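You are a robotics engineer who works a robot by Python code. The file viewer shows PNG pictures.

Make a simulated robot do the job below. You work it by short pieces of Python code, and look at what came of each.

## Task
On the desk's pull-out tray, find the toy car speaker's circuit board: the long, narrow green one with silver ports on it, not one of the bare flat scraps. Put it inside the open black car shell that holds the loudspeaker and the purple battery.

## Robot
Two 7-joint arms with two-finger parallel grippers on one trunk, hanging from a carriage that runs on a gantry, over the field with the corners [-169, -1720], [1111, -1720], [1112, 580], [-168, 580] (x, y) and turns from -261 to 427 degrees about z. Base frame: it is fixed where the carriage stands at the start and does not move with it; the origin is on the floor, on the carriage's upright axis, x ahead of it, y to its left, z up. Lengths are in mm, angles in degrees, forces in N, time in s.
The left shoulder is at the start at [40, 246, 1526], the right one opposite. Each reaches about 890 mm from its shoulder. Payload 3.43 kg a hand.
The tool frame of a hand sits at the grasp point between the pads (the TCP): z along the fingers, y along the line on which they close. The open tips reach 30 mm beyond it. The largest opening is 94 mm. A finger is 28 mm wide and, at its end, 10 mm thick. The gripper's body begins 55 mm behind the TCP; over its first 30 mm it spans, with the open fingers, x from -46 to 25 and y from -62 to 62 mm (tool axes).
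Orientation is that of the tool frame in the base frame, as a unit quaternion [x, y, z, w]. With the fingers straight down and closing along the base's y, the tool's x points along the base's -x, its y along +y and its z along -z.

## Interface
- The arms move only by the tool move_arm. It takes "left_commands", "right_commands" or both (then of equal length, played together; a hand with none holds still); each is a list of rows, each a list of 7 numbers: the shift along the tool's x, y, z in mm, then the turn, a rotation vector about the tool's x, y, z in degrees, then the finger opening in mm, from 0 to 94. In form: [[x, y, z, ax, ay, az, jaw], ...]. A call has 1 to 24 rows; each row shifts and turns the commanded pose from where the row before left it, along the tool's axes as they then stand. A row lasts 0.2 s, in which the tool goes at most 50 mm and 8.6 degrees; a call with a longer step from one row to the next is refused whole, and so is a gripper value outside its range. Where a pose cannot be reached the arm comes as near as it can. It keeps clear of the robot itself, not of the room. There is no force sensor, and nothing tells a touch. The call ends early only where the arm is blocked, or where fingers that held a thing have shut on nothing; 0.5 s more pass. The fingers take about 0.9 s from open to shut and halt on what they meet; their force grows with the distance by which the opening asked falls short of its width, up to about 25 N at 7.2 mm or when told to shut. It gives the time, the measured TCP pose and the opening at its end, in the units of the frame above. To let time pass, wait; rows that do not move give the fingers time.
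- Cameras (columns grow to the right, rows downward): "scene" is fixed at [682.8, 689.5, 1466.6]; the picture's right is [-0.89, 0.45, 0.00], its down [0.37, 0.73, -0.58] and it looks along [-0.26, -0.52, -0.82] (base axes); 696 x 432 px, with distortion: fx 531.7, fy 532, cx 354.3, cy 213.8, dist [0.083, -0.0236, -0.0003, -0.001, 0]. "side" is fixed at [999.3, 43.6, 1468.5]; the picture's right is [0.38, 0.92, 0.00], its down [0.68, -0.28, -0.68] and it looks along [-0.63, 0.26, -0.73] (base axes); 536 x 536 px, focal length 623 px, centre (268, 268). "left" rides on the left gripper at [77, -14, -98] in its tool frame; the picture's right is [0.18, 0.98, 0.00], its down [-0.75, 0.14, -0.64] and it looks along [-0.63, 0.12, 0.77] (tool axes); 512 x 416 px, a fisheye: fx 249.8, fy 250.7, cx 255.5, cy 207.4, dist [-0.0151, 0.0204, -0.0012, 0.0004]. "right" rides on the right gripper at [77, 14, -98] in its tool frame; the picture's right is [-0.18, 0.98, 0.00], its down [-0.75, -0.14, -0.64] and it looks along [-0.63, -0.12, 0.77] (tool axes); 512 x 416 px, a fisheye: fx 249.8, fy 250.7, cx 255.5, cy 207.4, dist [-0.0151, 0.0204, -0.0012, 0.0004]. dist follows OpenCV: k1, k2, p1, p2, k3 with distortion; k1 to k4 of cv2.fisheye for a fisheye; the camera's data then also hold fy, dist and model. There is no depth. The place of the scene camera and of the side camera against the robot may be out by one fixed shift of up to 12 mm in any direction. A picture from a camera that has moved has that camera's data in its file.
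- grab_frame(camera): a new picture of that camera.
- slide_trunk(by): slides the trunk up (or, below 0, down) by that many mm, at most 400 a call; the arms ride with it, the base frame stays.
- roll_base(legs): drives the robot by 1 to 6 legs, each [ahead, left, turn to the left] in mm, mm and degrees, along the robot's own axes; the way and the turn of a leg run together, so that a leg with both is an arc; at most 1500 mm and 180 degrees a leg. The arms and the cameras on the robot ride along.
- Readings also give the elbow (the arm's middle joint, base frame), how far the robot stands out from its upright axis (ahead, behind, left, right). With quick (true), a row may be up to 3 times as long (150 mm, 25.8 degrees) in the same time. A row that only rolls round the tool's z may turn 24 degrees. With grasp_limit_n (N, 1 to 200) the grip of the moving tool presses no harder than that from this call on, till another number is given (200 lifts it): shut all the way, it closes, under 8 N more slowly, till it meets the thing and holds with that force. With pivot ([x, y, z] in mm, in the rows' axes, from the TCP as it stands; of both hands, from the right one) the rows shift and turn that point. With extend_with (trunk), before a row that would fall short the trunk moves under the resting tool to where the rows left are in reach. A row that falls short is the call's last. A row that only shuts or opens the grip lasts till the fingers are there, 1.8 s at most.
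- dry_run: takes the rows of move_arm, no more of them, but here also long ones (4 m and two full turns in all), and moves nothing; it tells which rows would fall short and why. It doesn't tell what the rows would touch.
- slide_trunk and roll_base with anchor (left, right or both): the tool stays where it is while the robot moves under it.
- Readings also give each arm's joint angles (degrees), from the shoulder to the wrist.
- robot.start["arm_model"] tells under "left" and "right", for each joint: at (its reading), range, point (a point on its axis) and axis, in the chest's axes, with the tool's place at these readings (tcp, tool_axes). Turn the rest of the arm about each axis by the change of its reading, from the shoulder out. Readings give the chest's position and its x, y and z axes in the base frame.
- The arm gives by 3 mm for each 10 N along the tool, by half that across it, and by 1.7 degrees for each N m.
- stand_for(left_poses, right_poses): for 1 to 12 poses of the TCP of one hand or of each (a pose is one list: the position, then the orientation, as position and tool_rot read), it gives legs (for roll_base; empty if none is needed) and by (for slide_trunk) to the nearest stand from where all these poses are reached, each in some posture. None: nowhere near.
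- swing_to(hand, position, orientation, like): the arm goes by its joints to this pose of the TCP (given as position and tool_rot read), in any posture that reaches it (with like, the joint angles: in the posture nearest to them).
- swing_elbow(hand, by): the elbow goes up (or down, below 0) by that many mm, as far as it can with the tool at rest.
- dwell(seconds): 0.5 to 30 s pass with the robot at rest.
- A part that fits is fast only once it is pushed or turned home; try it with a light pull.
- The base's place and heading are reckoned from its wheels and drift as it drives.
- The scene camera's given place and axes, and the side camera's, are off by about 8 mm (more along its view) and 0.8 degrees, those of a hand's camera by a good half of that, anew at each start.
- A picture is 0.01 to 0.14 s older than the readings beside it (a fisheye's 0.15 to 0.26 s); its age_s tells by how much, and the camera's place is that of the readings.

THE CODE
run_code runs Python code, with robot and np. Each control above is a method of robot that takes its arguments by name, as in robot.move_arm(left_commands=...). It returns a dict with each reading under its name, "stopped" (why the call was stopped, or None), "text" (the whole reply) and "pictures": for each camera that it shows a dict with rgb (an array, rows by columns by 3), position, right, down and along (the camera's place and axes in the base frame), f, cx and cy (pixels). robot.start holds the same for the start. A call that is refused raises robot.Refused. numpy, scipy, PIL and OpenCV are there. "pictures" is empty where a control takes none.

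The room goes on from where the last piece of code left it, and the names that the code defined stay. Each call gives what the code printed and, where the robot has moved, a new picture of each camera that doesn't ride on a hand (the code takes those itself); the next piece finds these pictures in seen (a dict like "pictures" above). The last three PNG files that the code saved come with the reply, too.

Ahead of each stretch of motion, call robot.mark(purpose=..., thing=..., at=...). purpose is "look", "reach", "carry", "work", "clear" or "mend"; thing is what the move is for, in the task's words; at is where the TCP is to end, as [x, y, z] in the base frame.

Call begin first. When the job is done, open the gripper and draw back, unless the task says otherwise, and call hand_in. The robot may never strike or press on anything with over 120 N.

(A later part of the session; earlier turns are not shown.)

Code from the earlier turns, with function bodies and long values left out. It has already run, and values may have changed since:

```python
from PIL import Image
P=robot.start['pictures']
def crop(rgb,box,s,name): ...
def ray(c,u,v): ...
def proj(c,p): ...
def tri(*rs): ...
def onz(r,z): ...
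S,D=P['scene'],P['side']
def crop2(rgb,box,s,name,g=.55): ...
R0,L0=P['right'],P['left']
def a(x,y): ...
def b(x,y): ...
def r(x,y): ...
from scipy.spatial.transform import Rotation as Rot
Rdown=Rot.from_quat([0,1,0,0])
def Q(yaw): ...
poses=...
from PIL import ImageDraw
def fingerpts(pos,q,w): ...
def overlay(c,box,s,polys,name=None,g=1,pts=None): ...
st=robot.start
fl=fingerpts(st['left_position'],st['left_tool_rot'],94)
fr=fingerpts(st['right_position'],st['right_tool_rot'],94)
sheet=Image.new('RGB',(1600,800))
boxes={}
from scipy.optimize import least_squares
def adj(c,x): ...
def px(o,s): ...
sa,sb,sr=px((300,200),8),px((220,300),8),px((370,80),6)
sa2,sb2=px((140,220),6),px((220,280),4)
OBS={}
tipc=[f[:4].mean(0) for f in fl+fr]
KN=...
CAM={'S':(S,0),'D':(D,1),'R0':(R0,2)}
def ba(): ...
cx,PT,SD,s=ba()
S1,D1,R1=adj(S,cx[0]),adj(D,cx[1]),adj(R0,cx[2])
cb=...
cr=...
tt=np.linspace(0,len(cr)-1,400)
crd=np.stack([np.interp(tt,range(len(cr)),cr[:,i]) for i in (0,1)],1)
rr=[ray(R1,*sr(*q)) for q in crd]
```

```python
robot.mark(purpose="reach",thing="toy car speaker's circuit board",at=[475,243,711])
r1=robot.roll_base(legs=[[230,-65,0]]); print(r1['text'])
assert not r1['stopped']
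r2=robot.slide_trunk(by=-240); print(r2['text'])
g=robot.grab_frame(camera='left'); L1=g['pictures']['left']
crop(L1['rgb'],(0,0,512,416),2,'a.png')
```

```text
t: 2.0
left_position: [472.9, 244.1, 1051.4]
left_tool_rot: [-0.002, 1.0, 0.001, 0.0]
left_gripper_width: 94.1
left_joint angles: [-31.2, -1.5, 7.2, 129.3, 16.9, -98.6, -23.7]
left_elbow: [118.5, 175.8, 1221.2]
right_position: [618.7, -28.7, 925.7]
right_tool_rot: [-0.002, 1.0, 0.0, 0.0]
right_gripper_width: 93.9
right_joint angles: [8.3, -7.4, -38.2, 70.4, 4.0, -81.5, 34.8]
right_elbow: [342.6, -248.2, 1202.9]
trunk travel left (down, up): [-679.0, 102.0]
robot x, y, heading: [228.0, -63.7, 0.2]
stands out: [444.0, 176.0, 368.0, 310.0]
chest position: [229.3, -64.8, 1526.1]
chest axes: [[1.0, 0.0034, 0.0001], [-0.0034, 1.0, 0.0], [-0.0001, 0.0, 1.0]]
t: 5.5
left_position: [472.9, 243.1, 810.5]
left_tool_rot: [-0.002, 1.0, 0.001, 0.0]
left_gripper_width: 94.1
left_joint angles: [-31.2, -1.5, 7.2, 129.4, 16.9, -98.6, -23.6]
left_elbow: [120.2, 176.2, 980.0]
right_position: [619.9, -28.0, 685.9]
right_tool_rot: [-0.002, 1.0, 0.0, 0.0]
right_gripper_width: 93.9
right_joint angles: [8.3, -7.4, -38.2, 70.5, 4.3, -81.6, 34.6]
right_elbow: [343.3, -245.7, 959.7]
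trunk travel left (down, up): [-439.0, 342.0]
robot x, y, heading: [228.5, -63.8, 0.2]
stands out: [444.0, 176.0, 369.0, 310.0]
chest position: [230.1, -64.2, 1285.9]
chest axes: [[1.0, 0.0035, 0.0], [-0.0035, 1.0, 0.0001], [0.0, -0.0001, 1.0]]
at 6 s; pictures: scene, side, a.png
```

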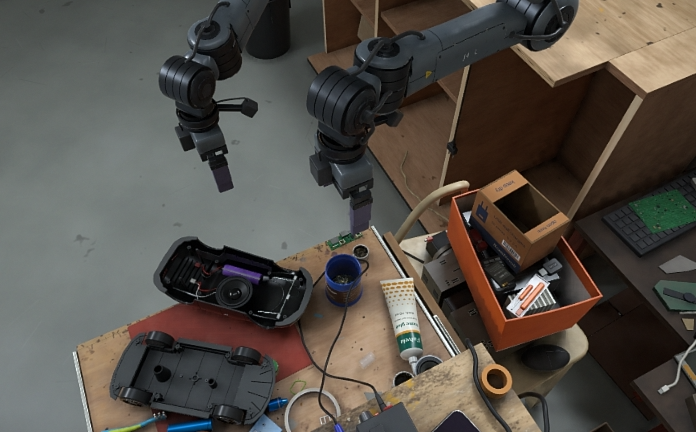

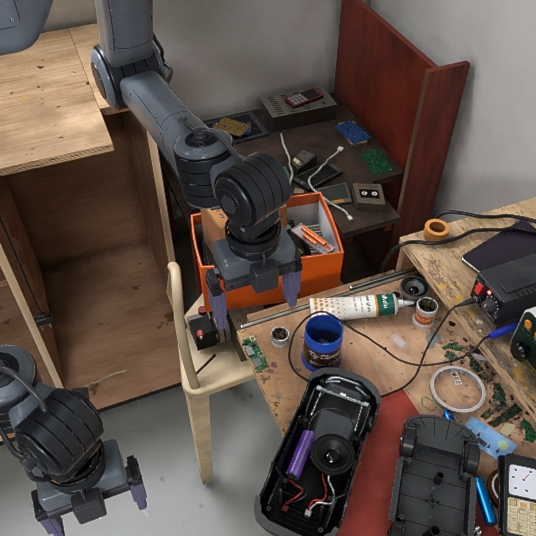

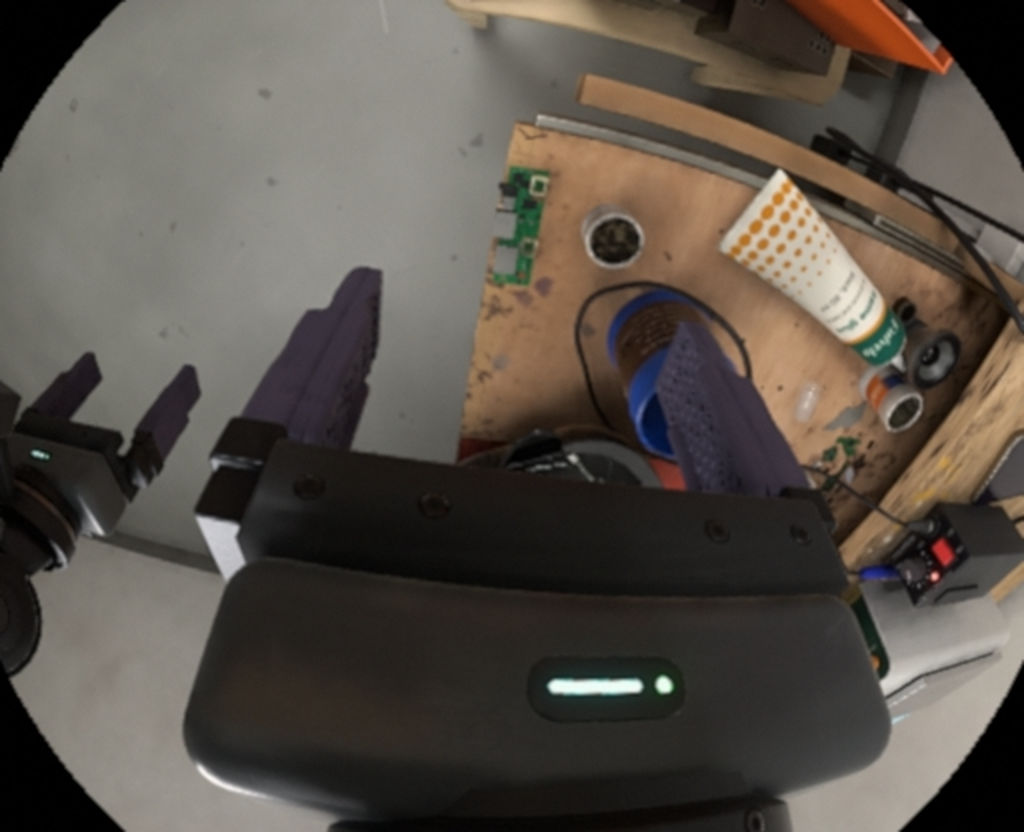

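```python
def avg(cam,n=6):
    ps=[robot.grab_frame(camera=cam) for _ in range(n)]
    c=dict(ps[-1]['pictures'][cam]); c['rgb']=np.mean([p['pictures'][cam]['rgb'] for p in ps],0).round().astype(np.uint8)
    return c,ps[-1]
L1,g=avg('left'); Sb,_=avg('scene'); Db,_=avg('side'); Rb,_=avg('right')
print(g['text']); print(L1['position'])
fl2=fingerpts(r2['left_position'],r2['left_tool_rot'],94); fr2=fingerpts(r2['right_position'],r2['right_tool_rot'],94)
sheet=Image.new('RGB',(1600,800))
for j,c in enumerate((adj(Sb,cx[0]),adj(Db,cx[1]))):
    for i,f in enumerate(fl2+fr2):
        u,v=proj(c,f[:4].mean(0))[0]; u,v=int(u),int(v)
        sheet.paste(overlay(c,(u-20,v-24,u+20,v+16),10,[f],g=.8),(400*i,400*j))
sheet.save('a.png')
overlay(L1,(225,45,345,155),9,[np.array([PT[k] for k in ('c1','c2','c3','c4','c1')])],'b.png',pts=[PT[k] for k in ('btn1','btn2','tc','rail','tin')])
overlay(L1,(140,110,400,230),6,fl2,'c.png',g=.7)
```

```text
taken
[396.  227.7 909.2]
at 6 s; pictures: a.png, b.png, c.png
```

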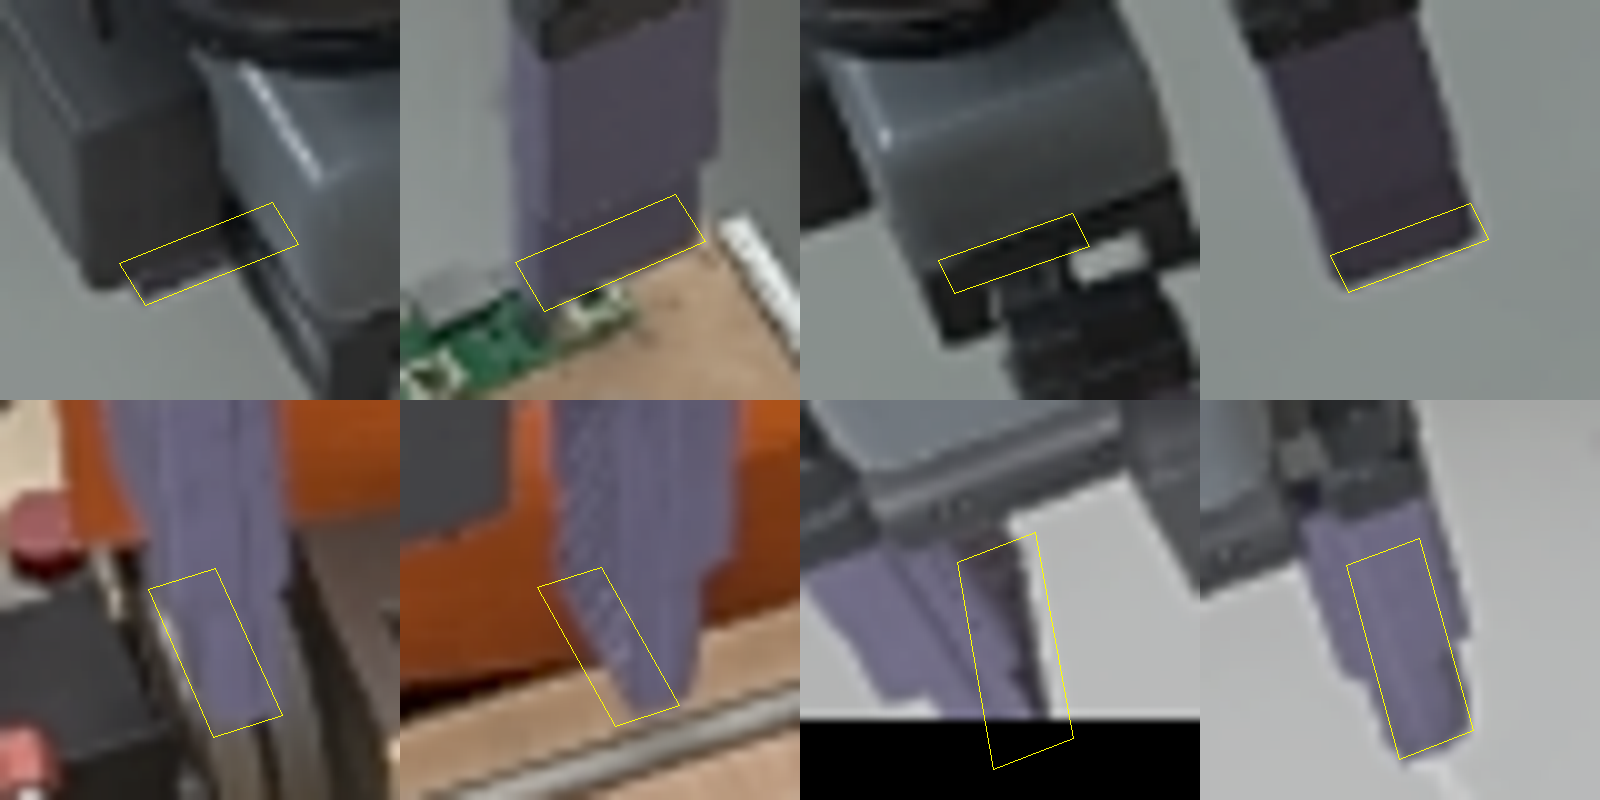

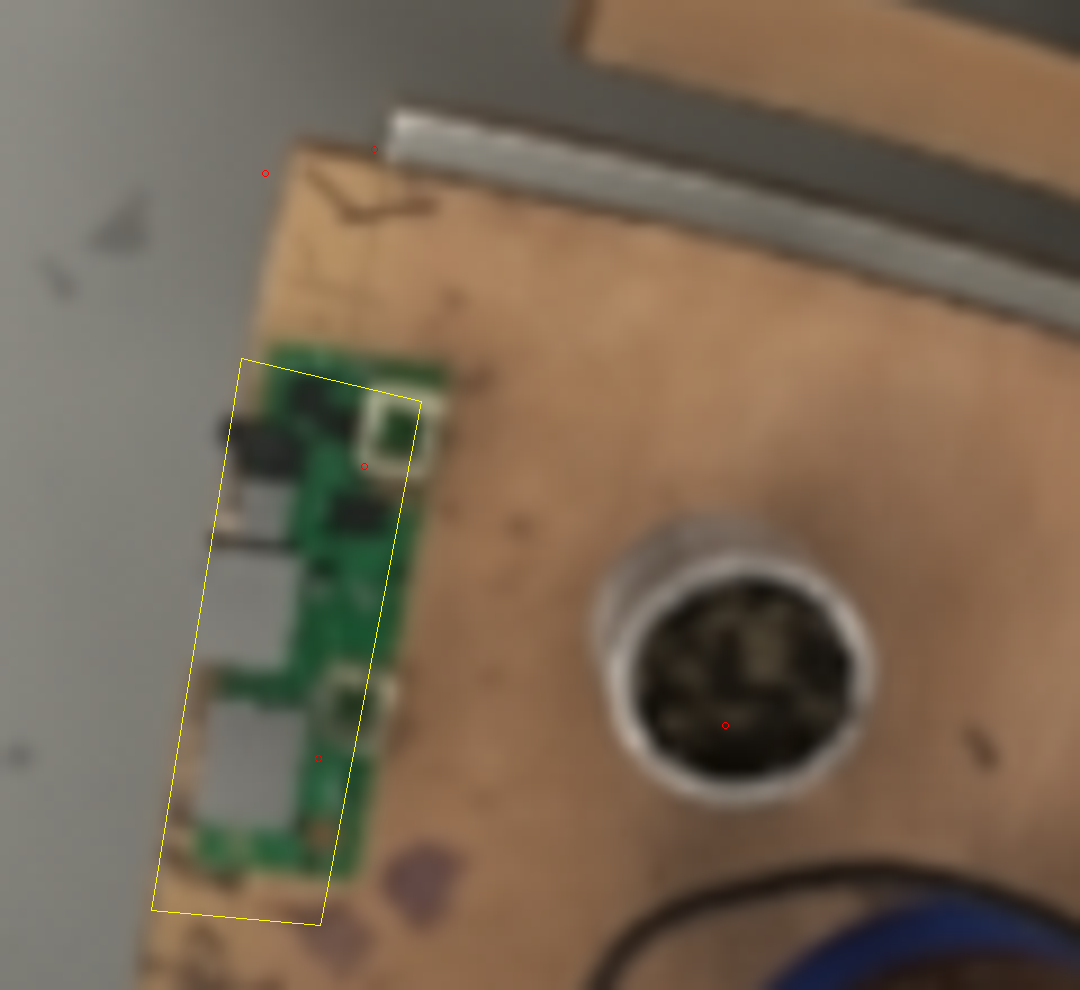

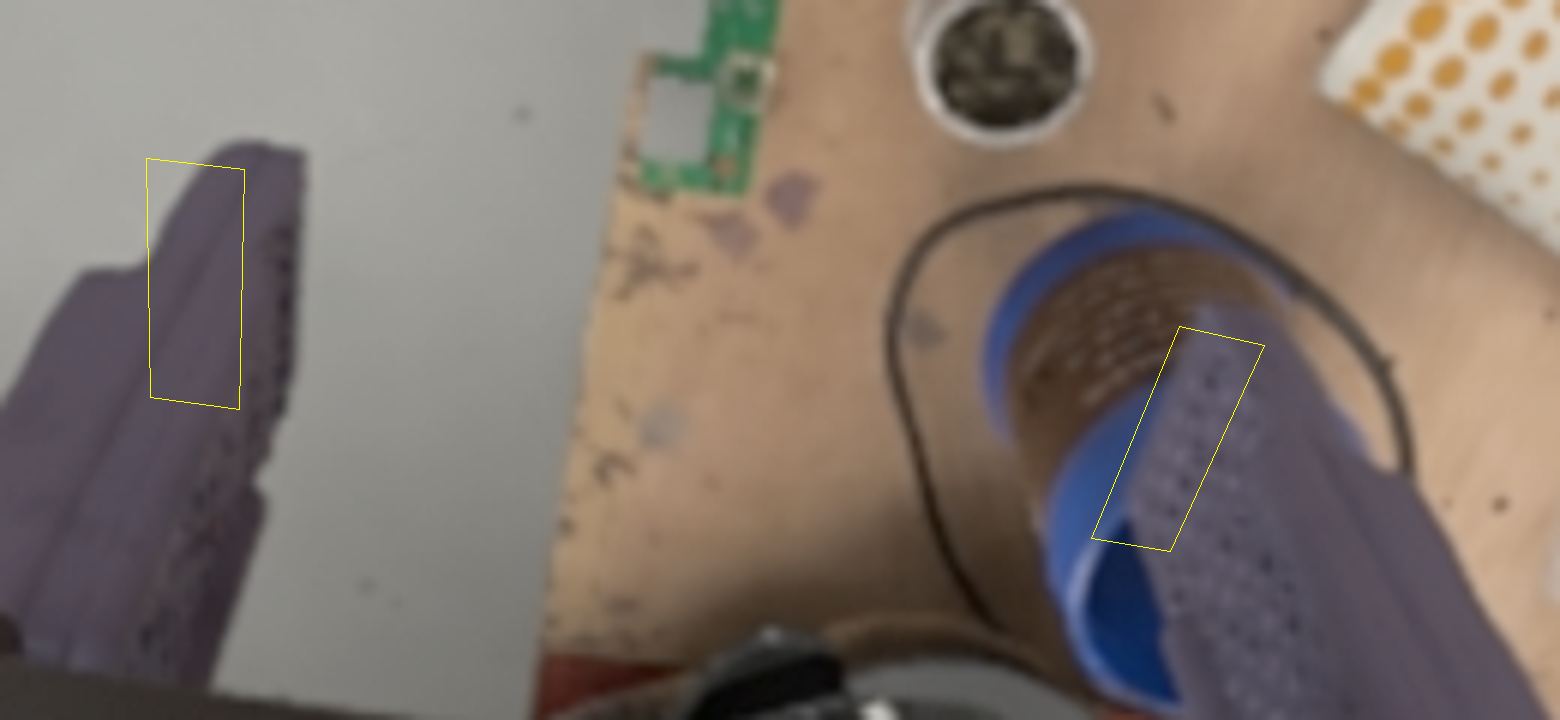

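```python
lb,lc=px((225,45),9),px((140,110),6)
CAM['L1']=(L1,3)
for n,p in [('tc',(297,143)),('rail',(400,125)),('btn1',(399,432)),('btn2',(353,706)),('c1',(354,878)),('c2',(192,868)),('c3',(273,342)),('c4',(449,366)),('tin',(742,678)),('port',(252,765))]: OBS[n]['L1']=lb(*p)
OBS['c4'].pop('D',None)
KN=[(k,p,uv,1.5) for k,p,uv,*_ in KN[:8]]
t2=[f[:4].mean(0) for f in fl2+fr2]
KN+=[('S',t2[1],proj(S1,t2[1])[0]+(-.1,-.4),.5),('S',t2[3],proj(S1,t2[3])[0]+(-.5,0),1.5),('D',t2[0],proj(D1,t2[0])[0]+(.2,-.8),.5),('D',t2[1],proj(D1,t2[1])[0]+(1.4,-.8),.5),('D',t2[3],proj(D1,t2[3])[0]+(-.2,.8),1.5)]
Rl=Rot.from_quat(r2['left_tool_rot']); pl=np.array(r2['left_position'])
for t,p,sg in [((14,-47,30),(306,150),1),((14,47,30),(1200,301),1),((-14,47,30),(1125,502),1.5),((-14,-47,30),(298,382),2)]:
    KN.append(('L1',pl+Rl.apply(t),np.array(lc(*p)),sg))
def ba():
    names=list(OBS); p0=[tri(*[ray(CAM[k][0],*uv) for k,uv in OBS[n].items()])[0] for n in names]
    sig=np.array([[8,8,12,.6,.6,.6]]*2+[[3,3,5,.35,.35,.35]]*2)
    def f(x):
        cx=x[:24].reshape(4,6); pts=x[24:].reshape(-1,3)
        cs={k:adj(c,cx[i]) for k,(c,i) in CAM.items()}
        r=[(cx/sig).ravel()]
        for n,p in zip(names,pts):
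            for k,uv in OBS[n].items(): r.append((proj(cs[k],p)[0]-uv)/.5)
        for k,p,uv,sg in KN: r.append((proj(cs[k],p)[0]-uv)/sg)
        return np.concatenate(r)
    s=least_squares(f,np.concatenate([np.zeros(24),np.ravel(p0)]))
    cx=s.x[:24].reshape(4,6); cov=np.linalg.inv(s.jac.T@s.jac); sd=np.sqrt(np.diag(cov))[24:].reshape(-1,3)
    return cx,dict(zip(names,s.x[24:].reshape(-1,3))),dict(zip(names,sd)),s
cx,PT,SD,s=ba()
np.set_printoptions(precision=2)
print(cx,s.cost,len(s.fun)); print(s.fun[-2*len(KN):].reshape(-1,2))
np.set_printoptions(precision=1)
for n in PT: print(n,PT[n],SD[n])
L1a=adj(L1,cx[3])
for n,p,z in [('c1',(354,878),680),('c2',(192,868),680),('c3',(273,342),680),('c4',(449,366),680),('usb_out',(210,545),686),('sw',(222,428),684),('tin edge',(608,670),698),('tin base',(592,620),679)]: print(n,onz(ray(L1a,*lb(*p)),z))
crop(Rb['rgb'],(256,150,512,416),4,'a.png')
```

```text
[[ 0.88  5.2  -4.65 -0.17  0.2   0.19]
 [ 6.71 -2.72  6.09  0.01 -0.23 -0.29]
 [-2.79 -3.84  5.61  0.33 -0.42 -0.21]
 [-3.93  3.15 -5.78 -0.23 -0.25  0.26]] 17.801060687372992 198
[[ 0.28 -0.11]
 [ 0.21 -0.07]
 [-0.02 -0.08]
 [ 0.05  0.06]
 [ 0.62 -0.69]
 [-0.33 -0.45]
 [ 0.36 -0.28]
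 [-0.47 -0.42]
 [-0.57  0.52]
 [-0.09 -0.13]
 [ 0.89  0.38]
 [-1.22  0.15]
 [ 0.66 -0.7 ]
 [-0.16 -0.28]
 [ 0.26 -0.24]
 [-0.89  0.38]
 [-0.22  0.03]]
tc [422.1 230.7 676.2] [0.7 0.6 1.5]
btn1 [449.5 246.2 683.4] [0.6 0.6 1.2]
btn2 [481.5 247.8 683.3] [0.6 0.6 1.1]
c1 [504.2 252.7 677.9] [0.7 0.6 1.2]
c2 [505.8 233.9 678.9] [0.7 0.6 1.2]
c3 [443.1 232.1 678.7] [0.7 0.6 1.3]
c4 [442.6 250.5 678. ] [0.7 0.6 1.7]
port [491.1 238.3 680.6] [0.6 0.6 1.2]
usb [469.4 233.8 684.1] [1.  0.8 1.7]
tin [465.1 285.7 695.3] [0.6 0.6 1.1]
rail [417.8 240.4 678.6] [0.7 0.6 1.3]
cup [519.1 331.3 749.4] [0.9 0.7 1.4]
spk [680.  269.6 703.3] [0.9 0.9 1.7]
wconn [732.5 211.5 695.3] [0.9 1.  1.8]
rconn [716.9 187.8 696.3] [0.9 1.  1.8]
A [718.2 164.9 720.1] [0.9 1.  1.8]
B [764.8 212.2 720. ] [0.9 1.1 1.9]
C [687.1 200.6 703.8] [0.9 0.9 1.7]
D [618.5 259.6 704.1] [0.9 0.8 1.6]
E [669.1 311.1 704.5] [0.9 0.9 1.7]
F [580.2 301.8 719.9] [0.9 0.8 1.5]
G [627.1 349.1 720.3] [0.9 0.9 1.6]
L1 [586.9 294.1 717.2] [0.8 0.7 1.2]
L2 [634.8 342.8 717.7] [0.9 0.8 1.3]
Lm [609.  319.7 716.8] [0.8 0.8 1.3]
w1 [615.7 270.5 704. ] [0.9 0.8 1.6]
w2 [659.  315.3 704.5] [0.9 0.9 1.6]
c1 [503.2 252.5 680. ]
c2 [505.3 234.  680. ]
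c3 [443.1 232.  680. ]
c4 [442.2 250.3 680. ]
usb_out [464.8 229.3 686. ]
sw [452.4 228.4 684. ]
tin edge [466.5 270.9 698. ]
tin base [467.3 271.9 679. ]
at 6 s; pictures: a.png
```

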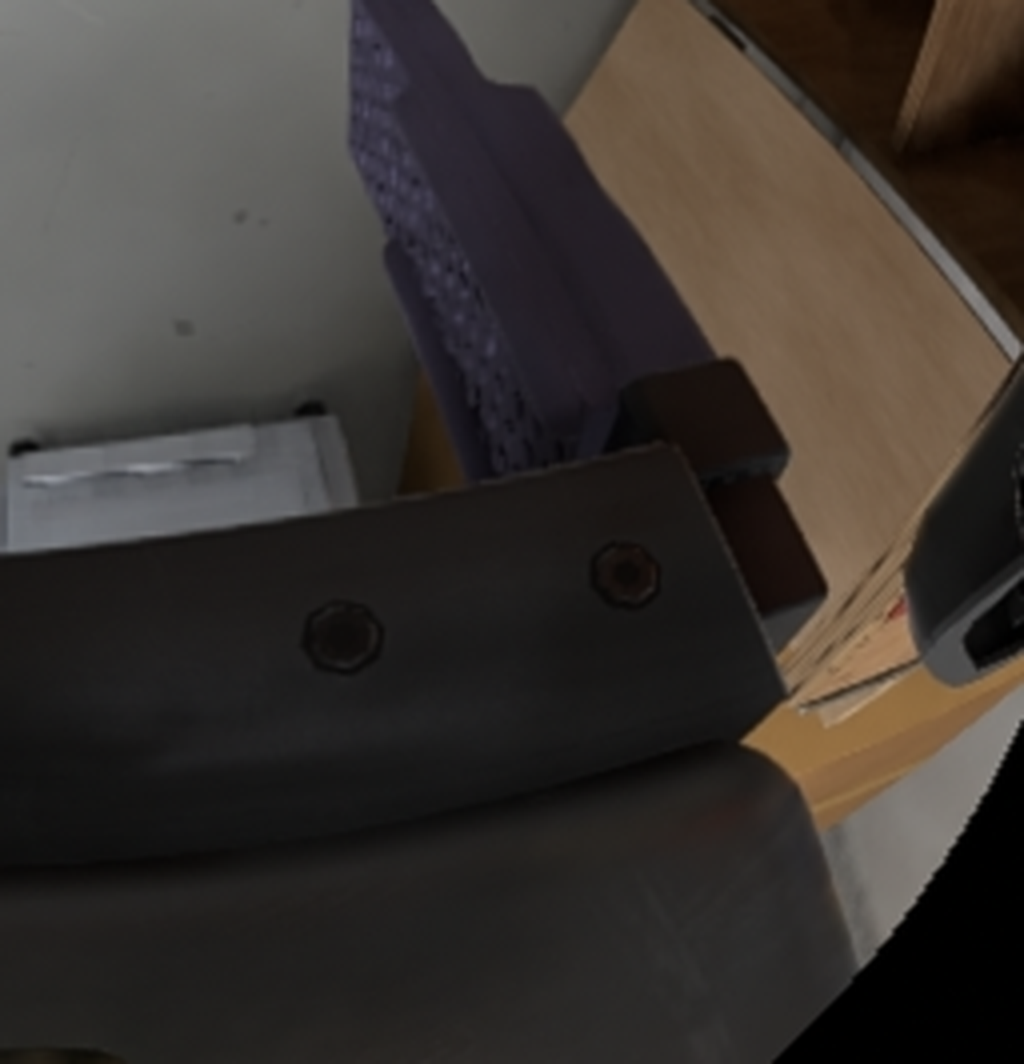

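```python
def rows_from(p0,R0_,poses):
    rows=[];p,R=np.array(p0,float),R0_
    for q,Rq,w in poses:
        rows.append([float(v) for v in list(R.inv().apply(np.array(q)-p))+list((R.inv()*Rq).as_rotvec(degrees=True))+[w]]); p,R=np.array(q,float),Rq
    return rows
def line(cur,p1,R1_,w,n,ease=True):
    p0=np.array(cur['left_position']);Ra=Rot.from_quat(cur['left_tool_rot']); rv=(Ra.inv()*R1_).as_rotvec()
    ts=np.arange(1,n+1)/n
    if ease: ts=ts*ts*(3-2*ts)
    return rows_from(p0,Ra,[(p0+t*(np.array(p1)-p0),Ra*Rot.from_rotvec(rv*t),w) for t in ts])
robot.mark(purpose="reach",thing="toy car speaker's circuit board",at=[473.5,240.6,707])
rows=line(r2,[473.5,240.6,732],Q(1.8),32,6)
print(robot.dry_run(left_commands=rows)['text'])
r3=robot.move_arm(left_commands=rows); print(r3['text'])
L2,_=avg('left'); Sc,_=avg('scene'); Dc,_=avg('side')
f3=fingerpts(r3['left_position'],r3['left_tool_rot'],r3['left_gripper_width'])
bd=np.array([PT[k] for k in ('c1','c2','c3','c4','c1')])
overlay(adj(L2,cx[3]),(200,50,380,210),7,[bd]+f3,'a.png',pts=[PT[k] for k in ('btn1','btn2','tc','rail','tin','port')])
overlay(adj(Dc,cx[1]),(220,310,300,390),12,[bd]+f3,'b.png')
overlay(adj(Sc,cx[0]),(310,200,380,270),12,[bd]+f3,'c.png')
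```

```text
every row is in reach
t: 7.1
left_position: [474.5, 240.9, 732.2]
left_tool_rot: [-0.013, 1.0, -0.002, -0.002]
left_gripper_width: 32.3
left_joint angles: [-29.3, -6.8, 9.7, 116.4, 16.6, -86.5, -27.0]
left_elbow: [132.1, 147.7, 974.7]
right_position: [620.1, -28.1, 685.6]
right_tool_rot: [-0.002, 1.0, 0.0, 0.0]
right_gripper_width: 93.9
right_joint angles: [8.3, -7.4, -38.2, 70.4, 4.3, -81.6, 34.6]
right_elbow: [343.3, -245.7, 959.7]
left joints allow a turn about the tool's z of: [220.0, -250.0]
trunk travel left (down, up): [-439.0, 342.0]
robot x, y, heading: [228.5, -63.9, 0.2]
stands out: [444.0, 167.0, 357.0, 310.0]
chest position: [230.1, -64.2, 1285.8]
chest axes: [[1.0, 0.0035, 0.0], [-0.0035, 1.0, 0.0], [0.0, 0.0, 1.0]]
at 7 s; pictures: scene, side, a.png, b.png, c.png
```

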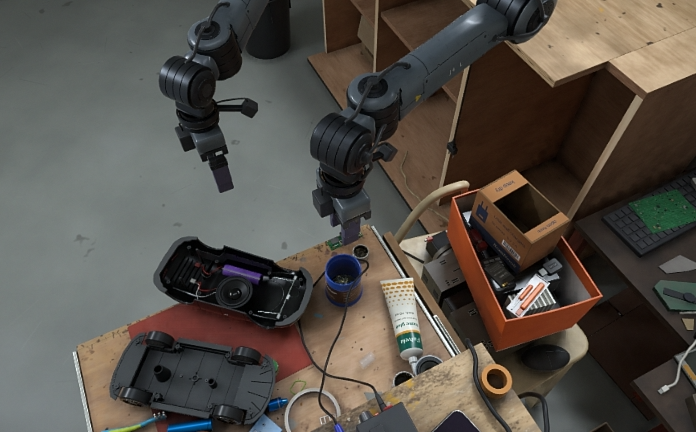

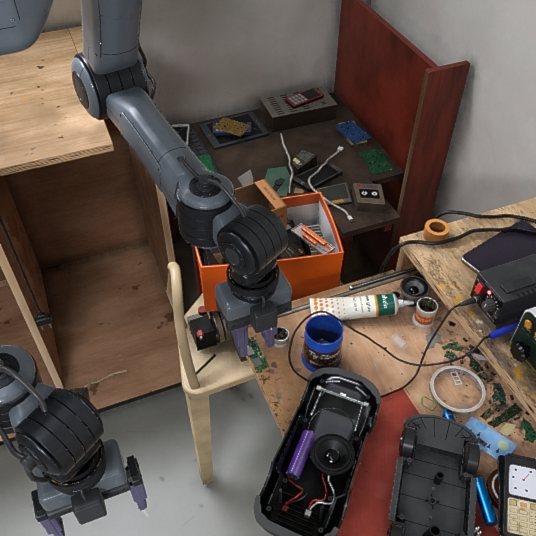

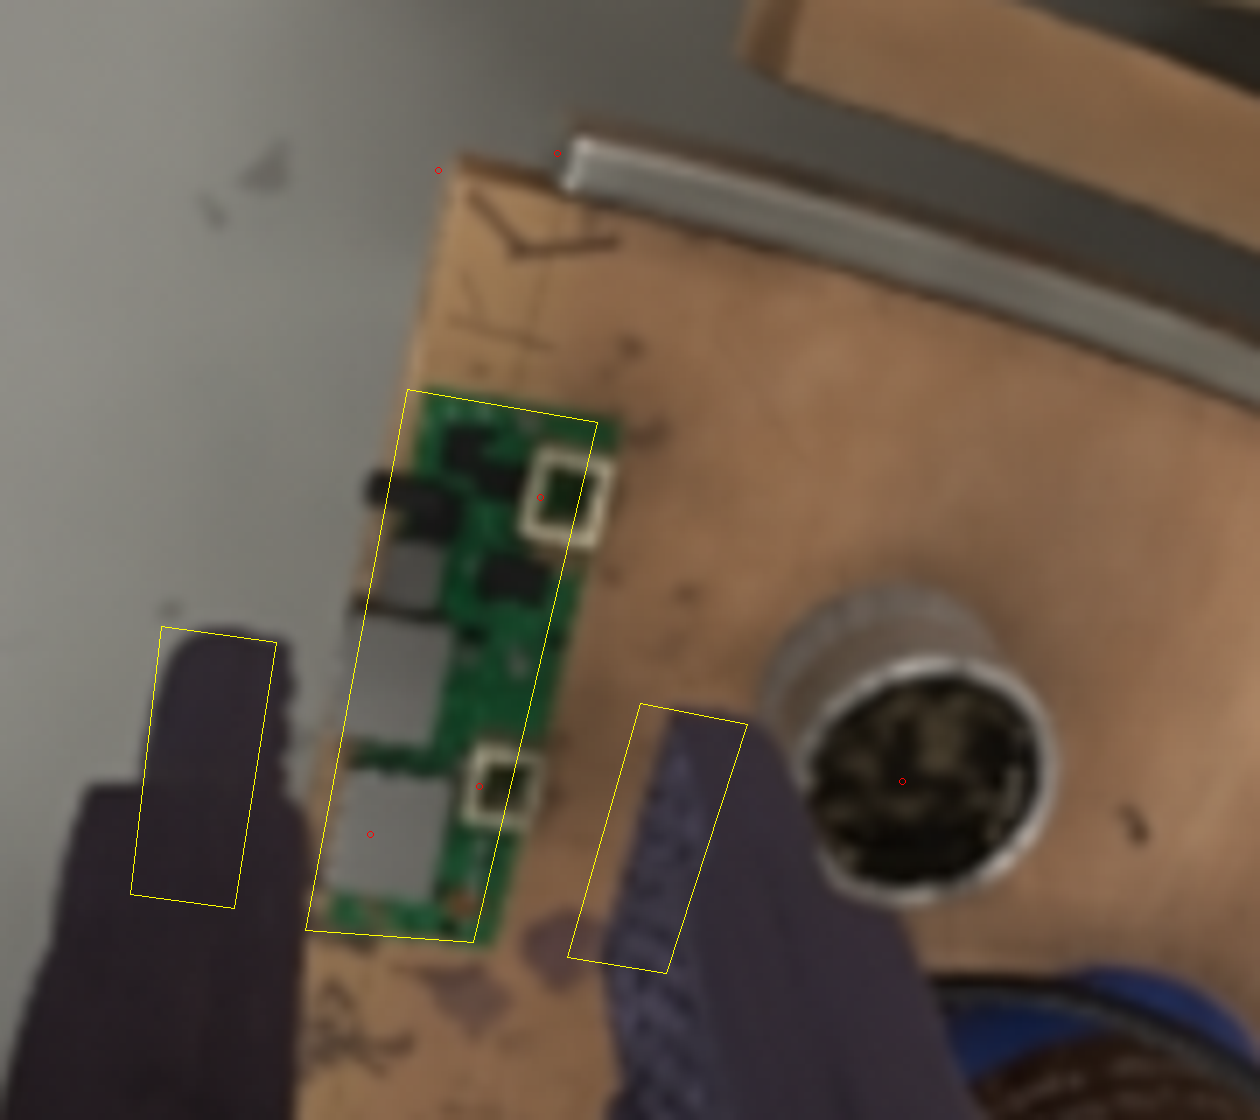

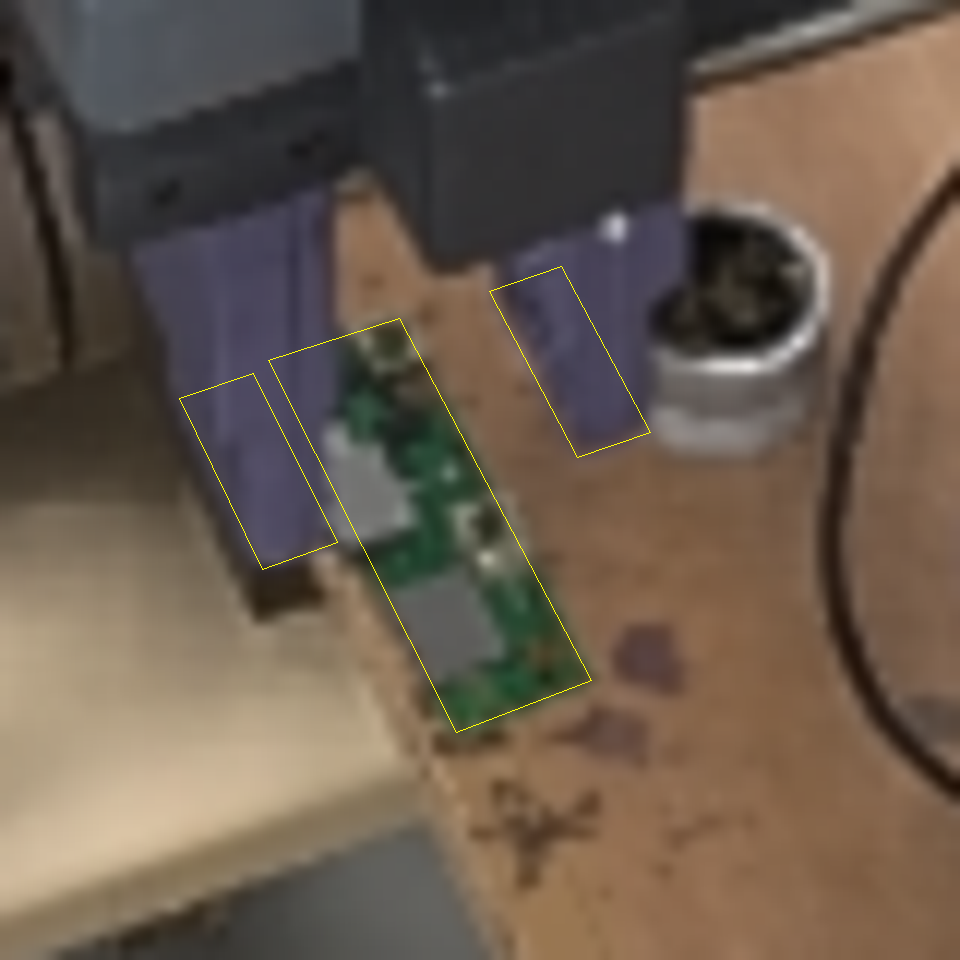

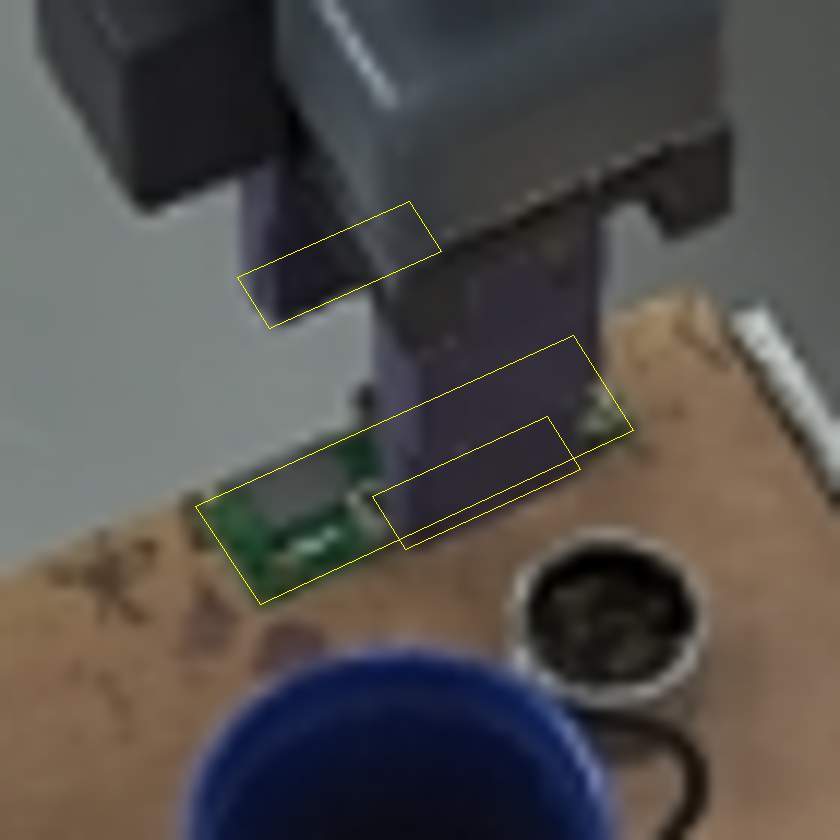

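```python
rows=line(r3,[474.0,240.7,706.9],Q(1.6),32,4)
rows+=[[0,0,0,0,0,0,0]]
r4=robot.move_arm(left_commands=rows,grasp_limit_n=12); print(r4['text'])
L3,_=avg('left'); Sd,_=avg('scene'); Dd,_=avg('side')
f4=fingerpts(r4['left_position'],r4['left_tool_rot'],r4['left_gripper_width'])
overlay(adj(L3,cx[3]),(200,70,380,230),7,[bd]+f4,'a.png',g=.8)
overlay(adj(Dd,cx[1]),(220,310,300,390),12,[bd]+f4,'b.png')
overlay(adj(Sd,cx[0]),(310,200,380,270),12,[bd]+f4,'c.png')
```

```text
t: 9.4
left_position: [474.0, 239.9, 709.1]
left_tool_rot: [-0.017, 1.0, 0.002, 0.001]
left_gripper_width: 22.3
left_joint angles: [-28.4, -8.0, 10.6, 112.3, 16.1, -82.5, -27.4]
left_elbow: [133.5, 140.2, 977.0]
right_position: [620.0, -27.5, 685.4]
right_tool_rot: [-0.002, 1.0, 0.0, 0.0]
right_gripper_width: 93.9
right_joint angles: [8.3, -7.5, -38.2, 70.4, 4.3, -81.5, 34.6]
right_elbow: [343.3, -245.7, 959.7]
left joints allow a turn about the tool's z of: [280.0, -60.0]
trunk travel left (down, up): [-439.0, 342.0]
robot x, y, heading: [228.5, -63.8, 0.2]
stands out: [444.0, 163.0, 356.0, 310.0]
chest position: [230.0, -63.9, 1285.8]
chest axes: [[1.0, 0.0035, 0.0], [-0.0035, 1.0, 0.0003], [0.0, -0.0003, 1.0]]
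at 9 s; pictures: scene, side, a.png, b.png, c.png
```

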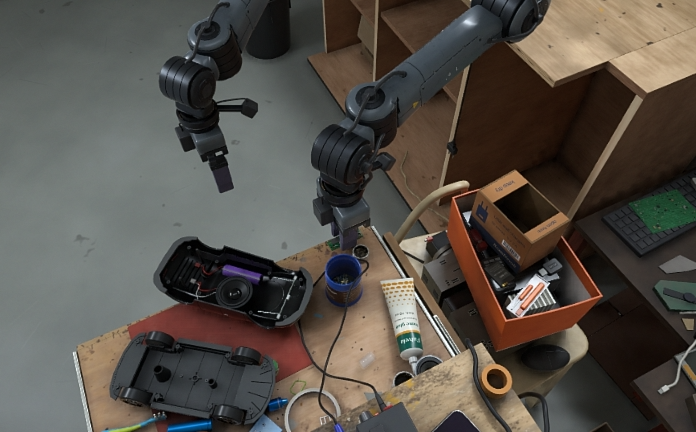

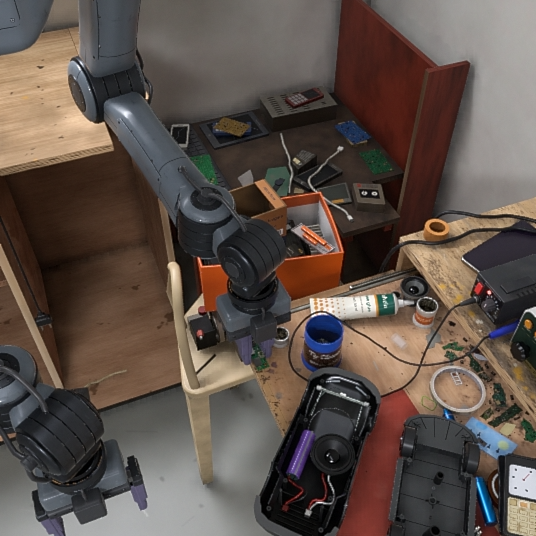

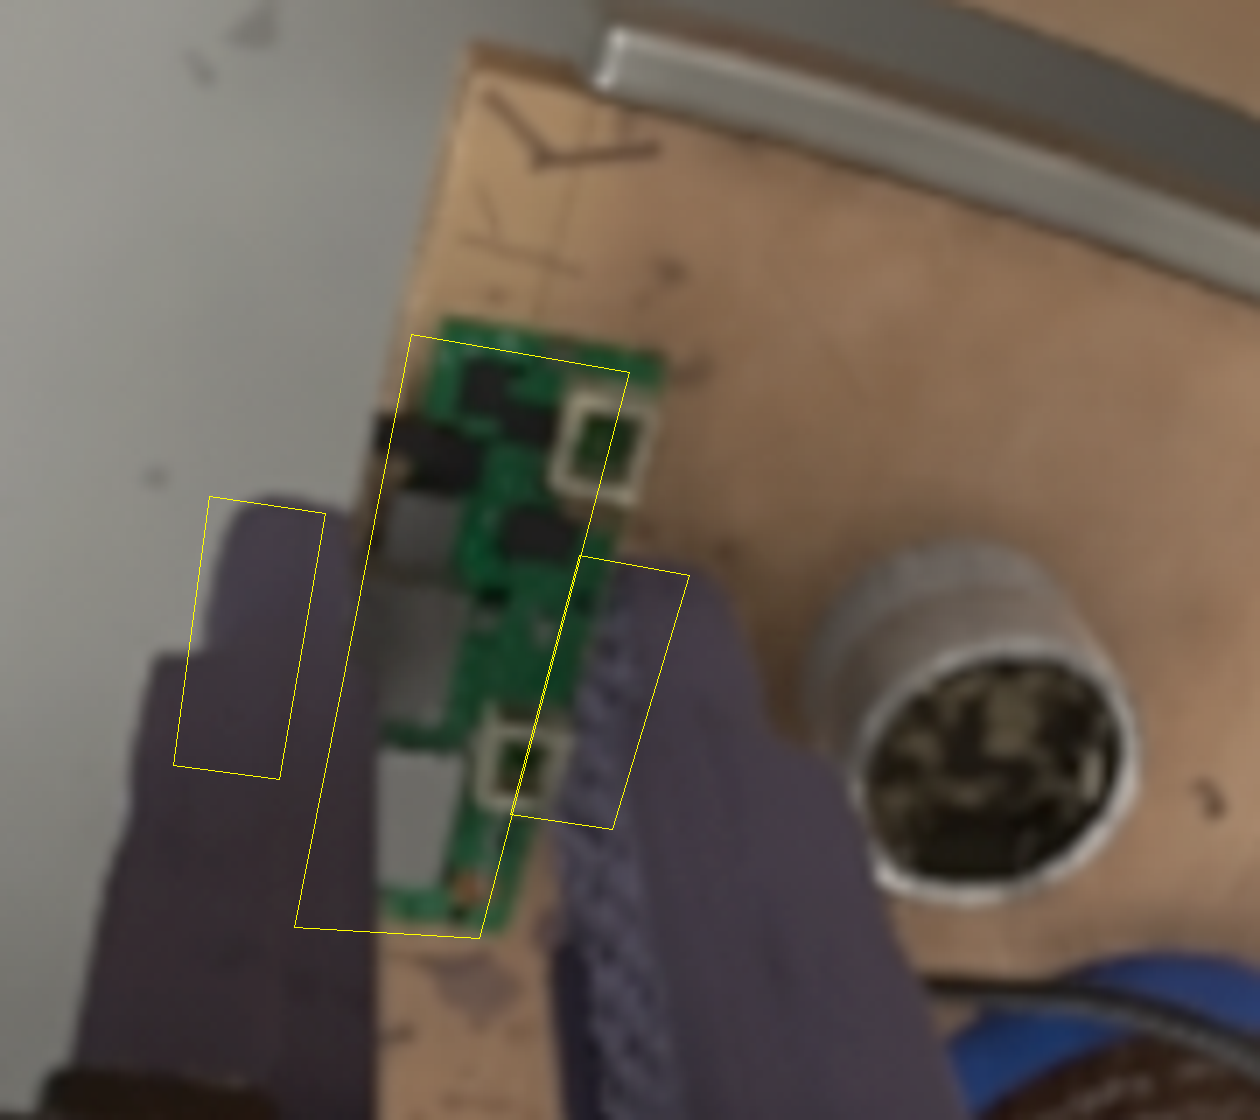

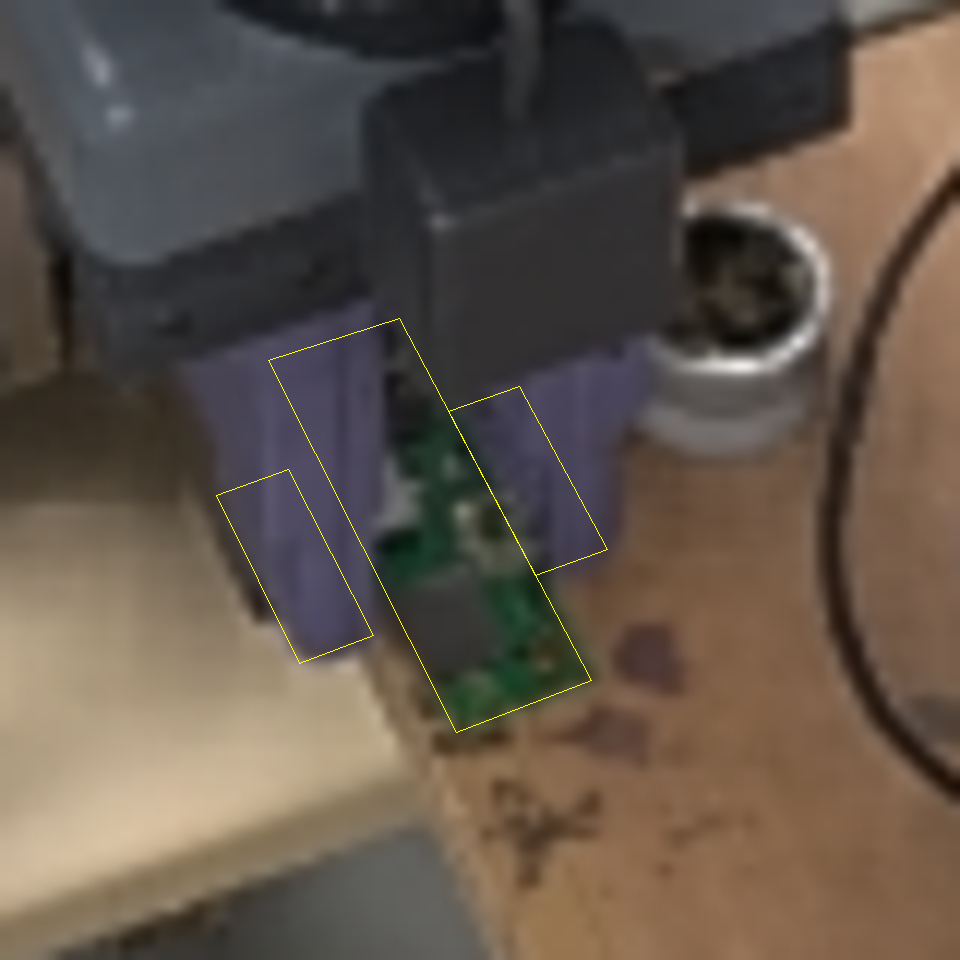

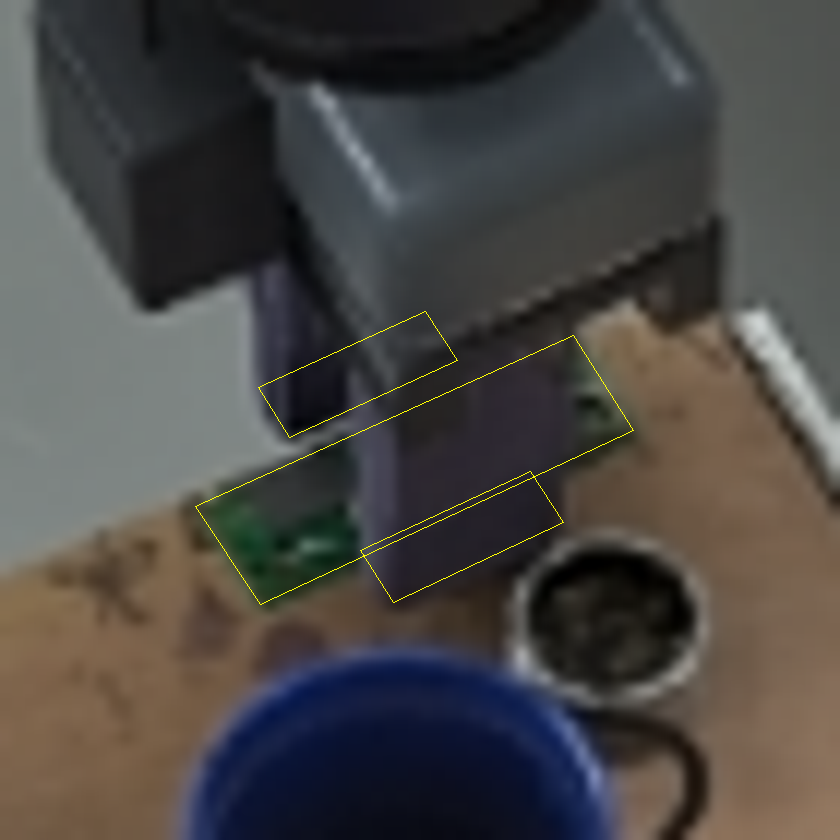

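```python
C0=np.array([672.6,257.0,0]); ang=45.2
uu=np.array([-np.sin(np.radians(ang)),np.cos(np.radians(ang)),0]); vv=np.array([np.cos(np.radians(ang)),np.sin(np.radians(ang)),0]); zz=np.array([0,0,1.])
def sh(s,t,z): return C0+s*uu+t*vv+z*zz
def tosh(p): p=np.array(p)-C0; return np.array([p@uu,p@vv,p[2]])
p0=np.array([474.0,240.3,707.5]); p3=sh(55,0,780)
p1=p0+[0,0,95]; p2=np.array([520,245,800.])
n=14; poses=[]
for i in range(1,n+1):
    t=i/n; t=t*t*(3-2*t)
    p=(1-t)**3*p0+3*(1-t)**2*t*p1+3*(1-t)*t*t*p2+t**3*p3
    k=np.clip((i-3)/(n-3),0,1); k=k*k*(3-2*k)
    poses.append((p,Q(1.7+(ang-1.7)*k),0)); print(p,round(1.7+(ang-1.7)*k,1))
rows=rows_from(p0,Q(1.7),poses)
d=robot.dry_run(left_commands=rows+[[0,0,55,0,0,0,0]])['text']; print(d)
if 'every row is in reach' in d:
    robot.mark(purpose="carry",thing="toy car speaker's circuit board",at=[round(float(x)) for x in sh(55,0,730)])
    r5=robot.move_arm(left_commands=rows); print(r5['text'])
    L4,_=avg('left'); Se,_=avg('scene'); De,_=avg('side')
    overlay(adj(L4,cx[3]),(100,20,420,260),4,[],'a.png',g=.55,pts=[PT[k] for k in ('D','E','F','G','L1','L2','Lm','w1','w2','spk')])
    overlay(adj(De,cx[1]),(270,320,410,480),6,[],'b.png',g=.7)
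```

```text
[474.  240.3 711.6] 1.7
[474.4 240.4 722.4] 1.7
[476.  240.6 737.2] 1.7
[479.6 241.2 753.1] 2.7
[486.3 242.5 767.7] 5.5
[496.7 245.  779.2] 9.6
[511.2 249.  786.9] 14.8
[529.6 254.7 790.6] 20.5
[550.9 262.1 791. ] 26.4
[573.8 270.7 789.2] 32.1
[596.1 279.6 786.2] 37.3
[615.3 287.7 783.1] 41.4
[628.6 293.6 780.9] 44.2
[633.6 295.8 780. ] 45.2
every row is in reach
t: 12.7
left_position: [634.4, 296.4, 780.2]
left_tool_rot: [-0.386, 0.922, 0.003, 0.004]
left_gripper_width: 22.3
left_joint angles: [-1.9, 4.7, 7.1, 99.5, 30.2, -99.2, 8.5]
left_elbow: [289.9, 212.9, 947.5]
right_position: [620.1, -28.0, 685.5]
right_tool_rot: [-0.002, 1.0, 0.0, 0.0]
right_gripper_width: 93.9
right_joint angles: [8.3, -7.4, -38.2, 70.4, 4.3, -81.5, 34.6]
right_elbow: [343.3, -245.7, 959.7]
left joints allow a turn about the tool's z of: [250.0, -190.0]
trunk travel left (down, up): [-439.0, 342.0]
robot x, y, heading: [228.5, -63.8, 0.2]
stands out: [459.0, 94.0, 412.0, 310.0]
chest position: [230.1, -64.2, 1285.8]
chest axes: [[1.0, 0.0035, 0.0001], [-0.0035, 1.0, 0.0], [-0.0001, 0.0, 1.0]]
at 13 s; pictures: scene, side, a.png, b.png
```

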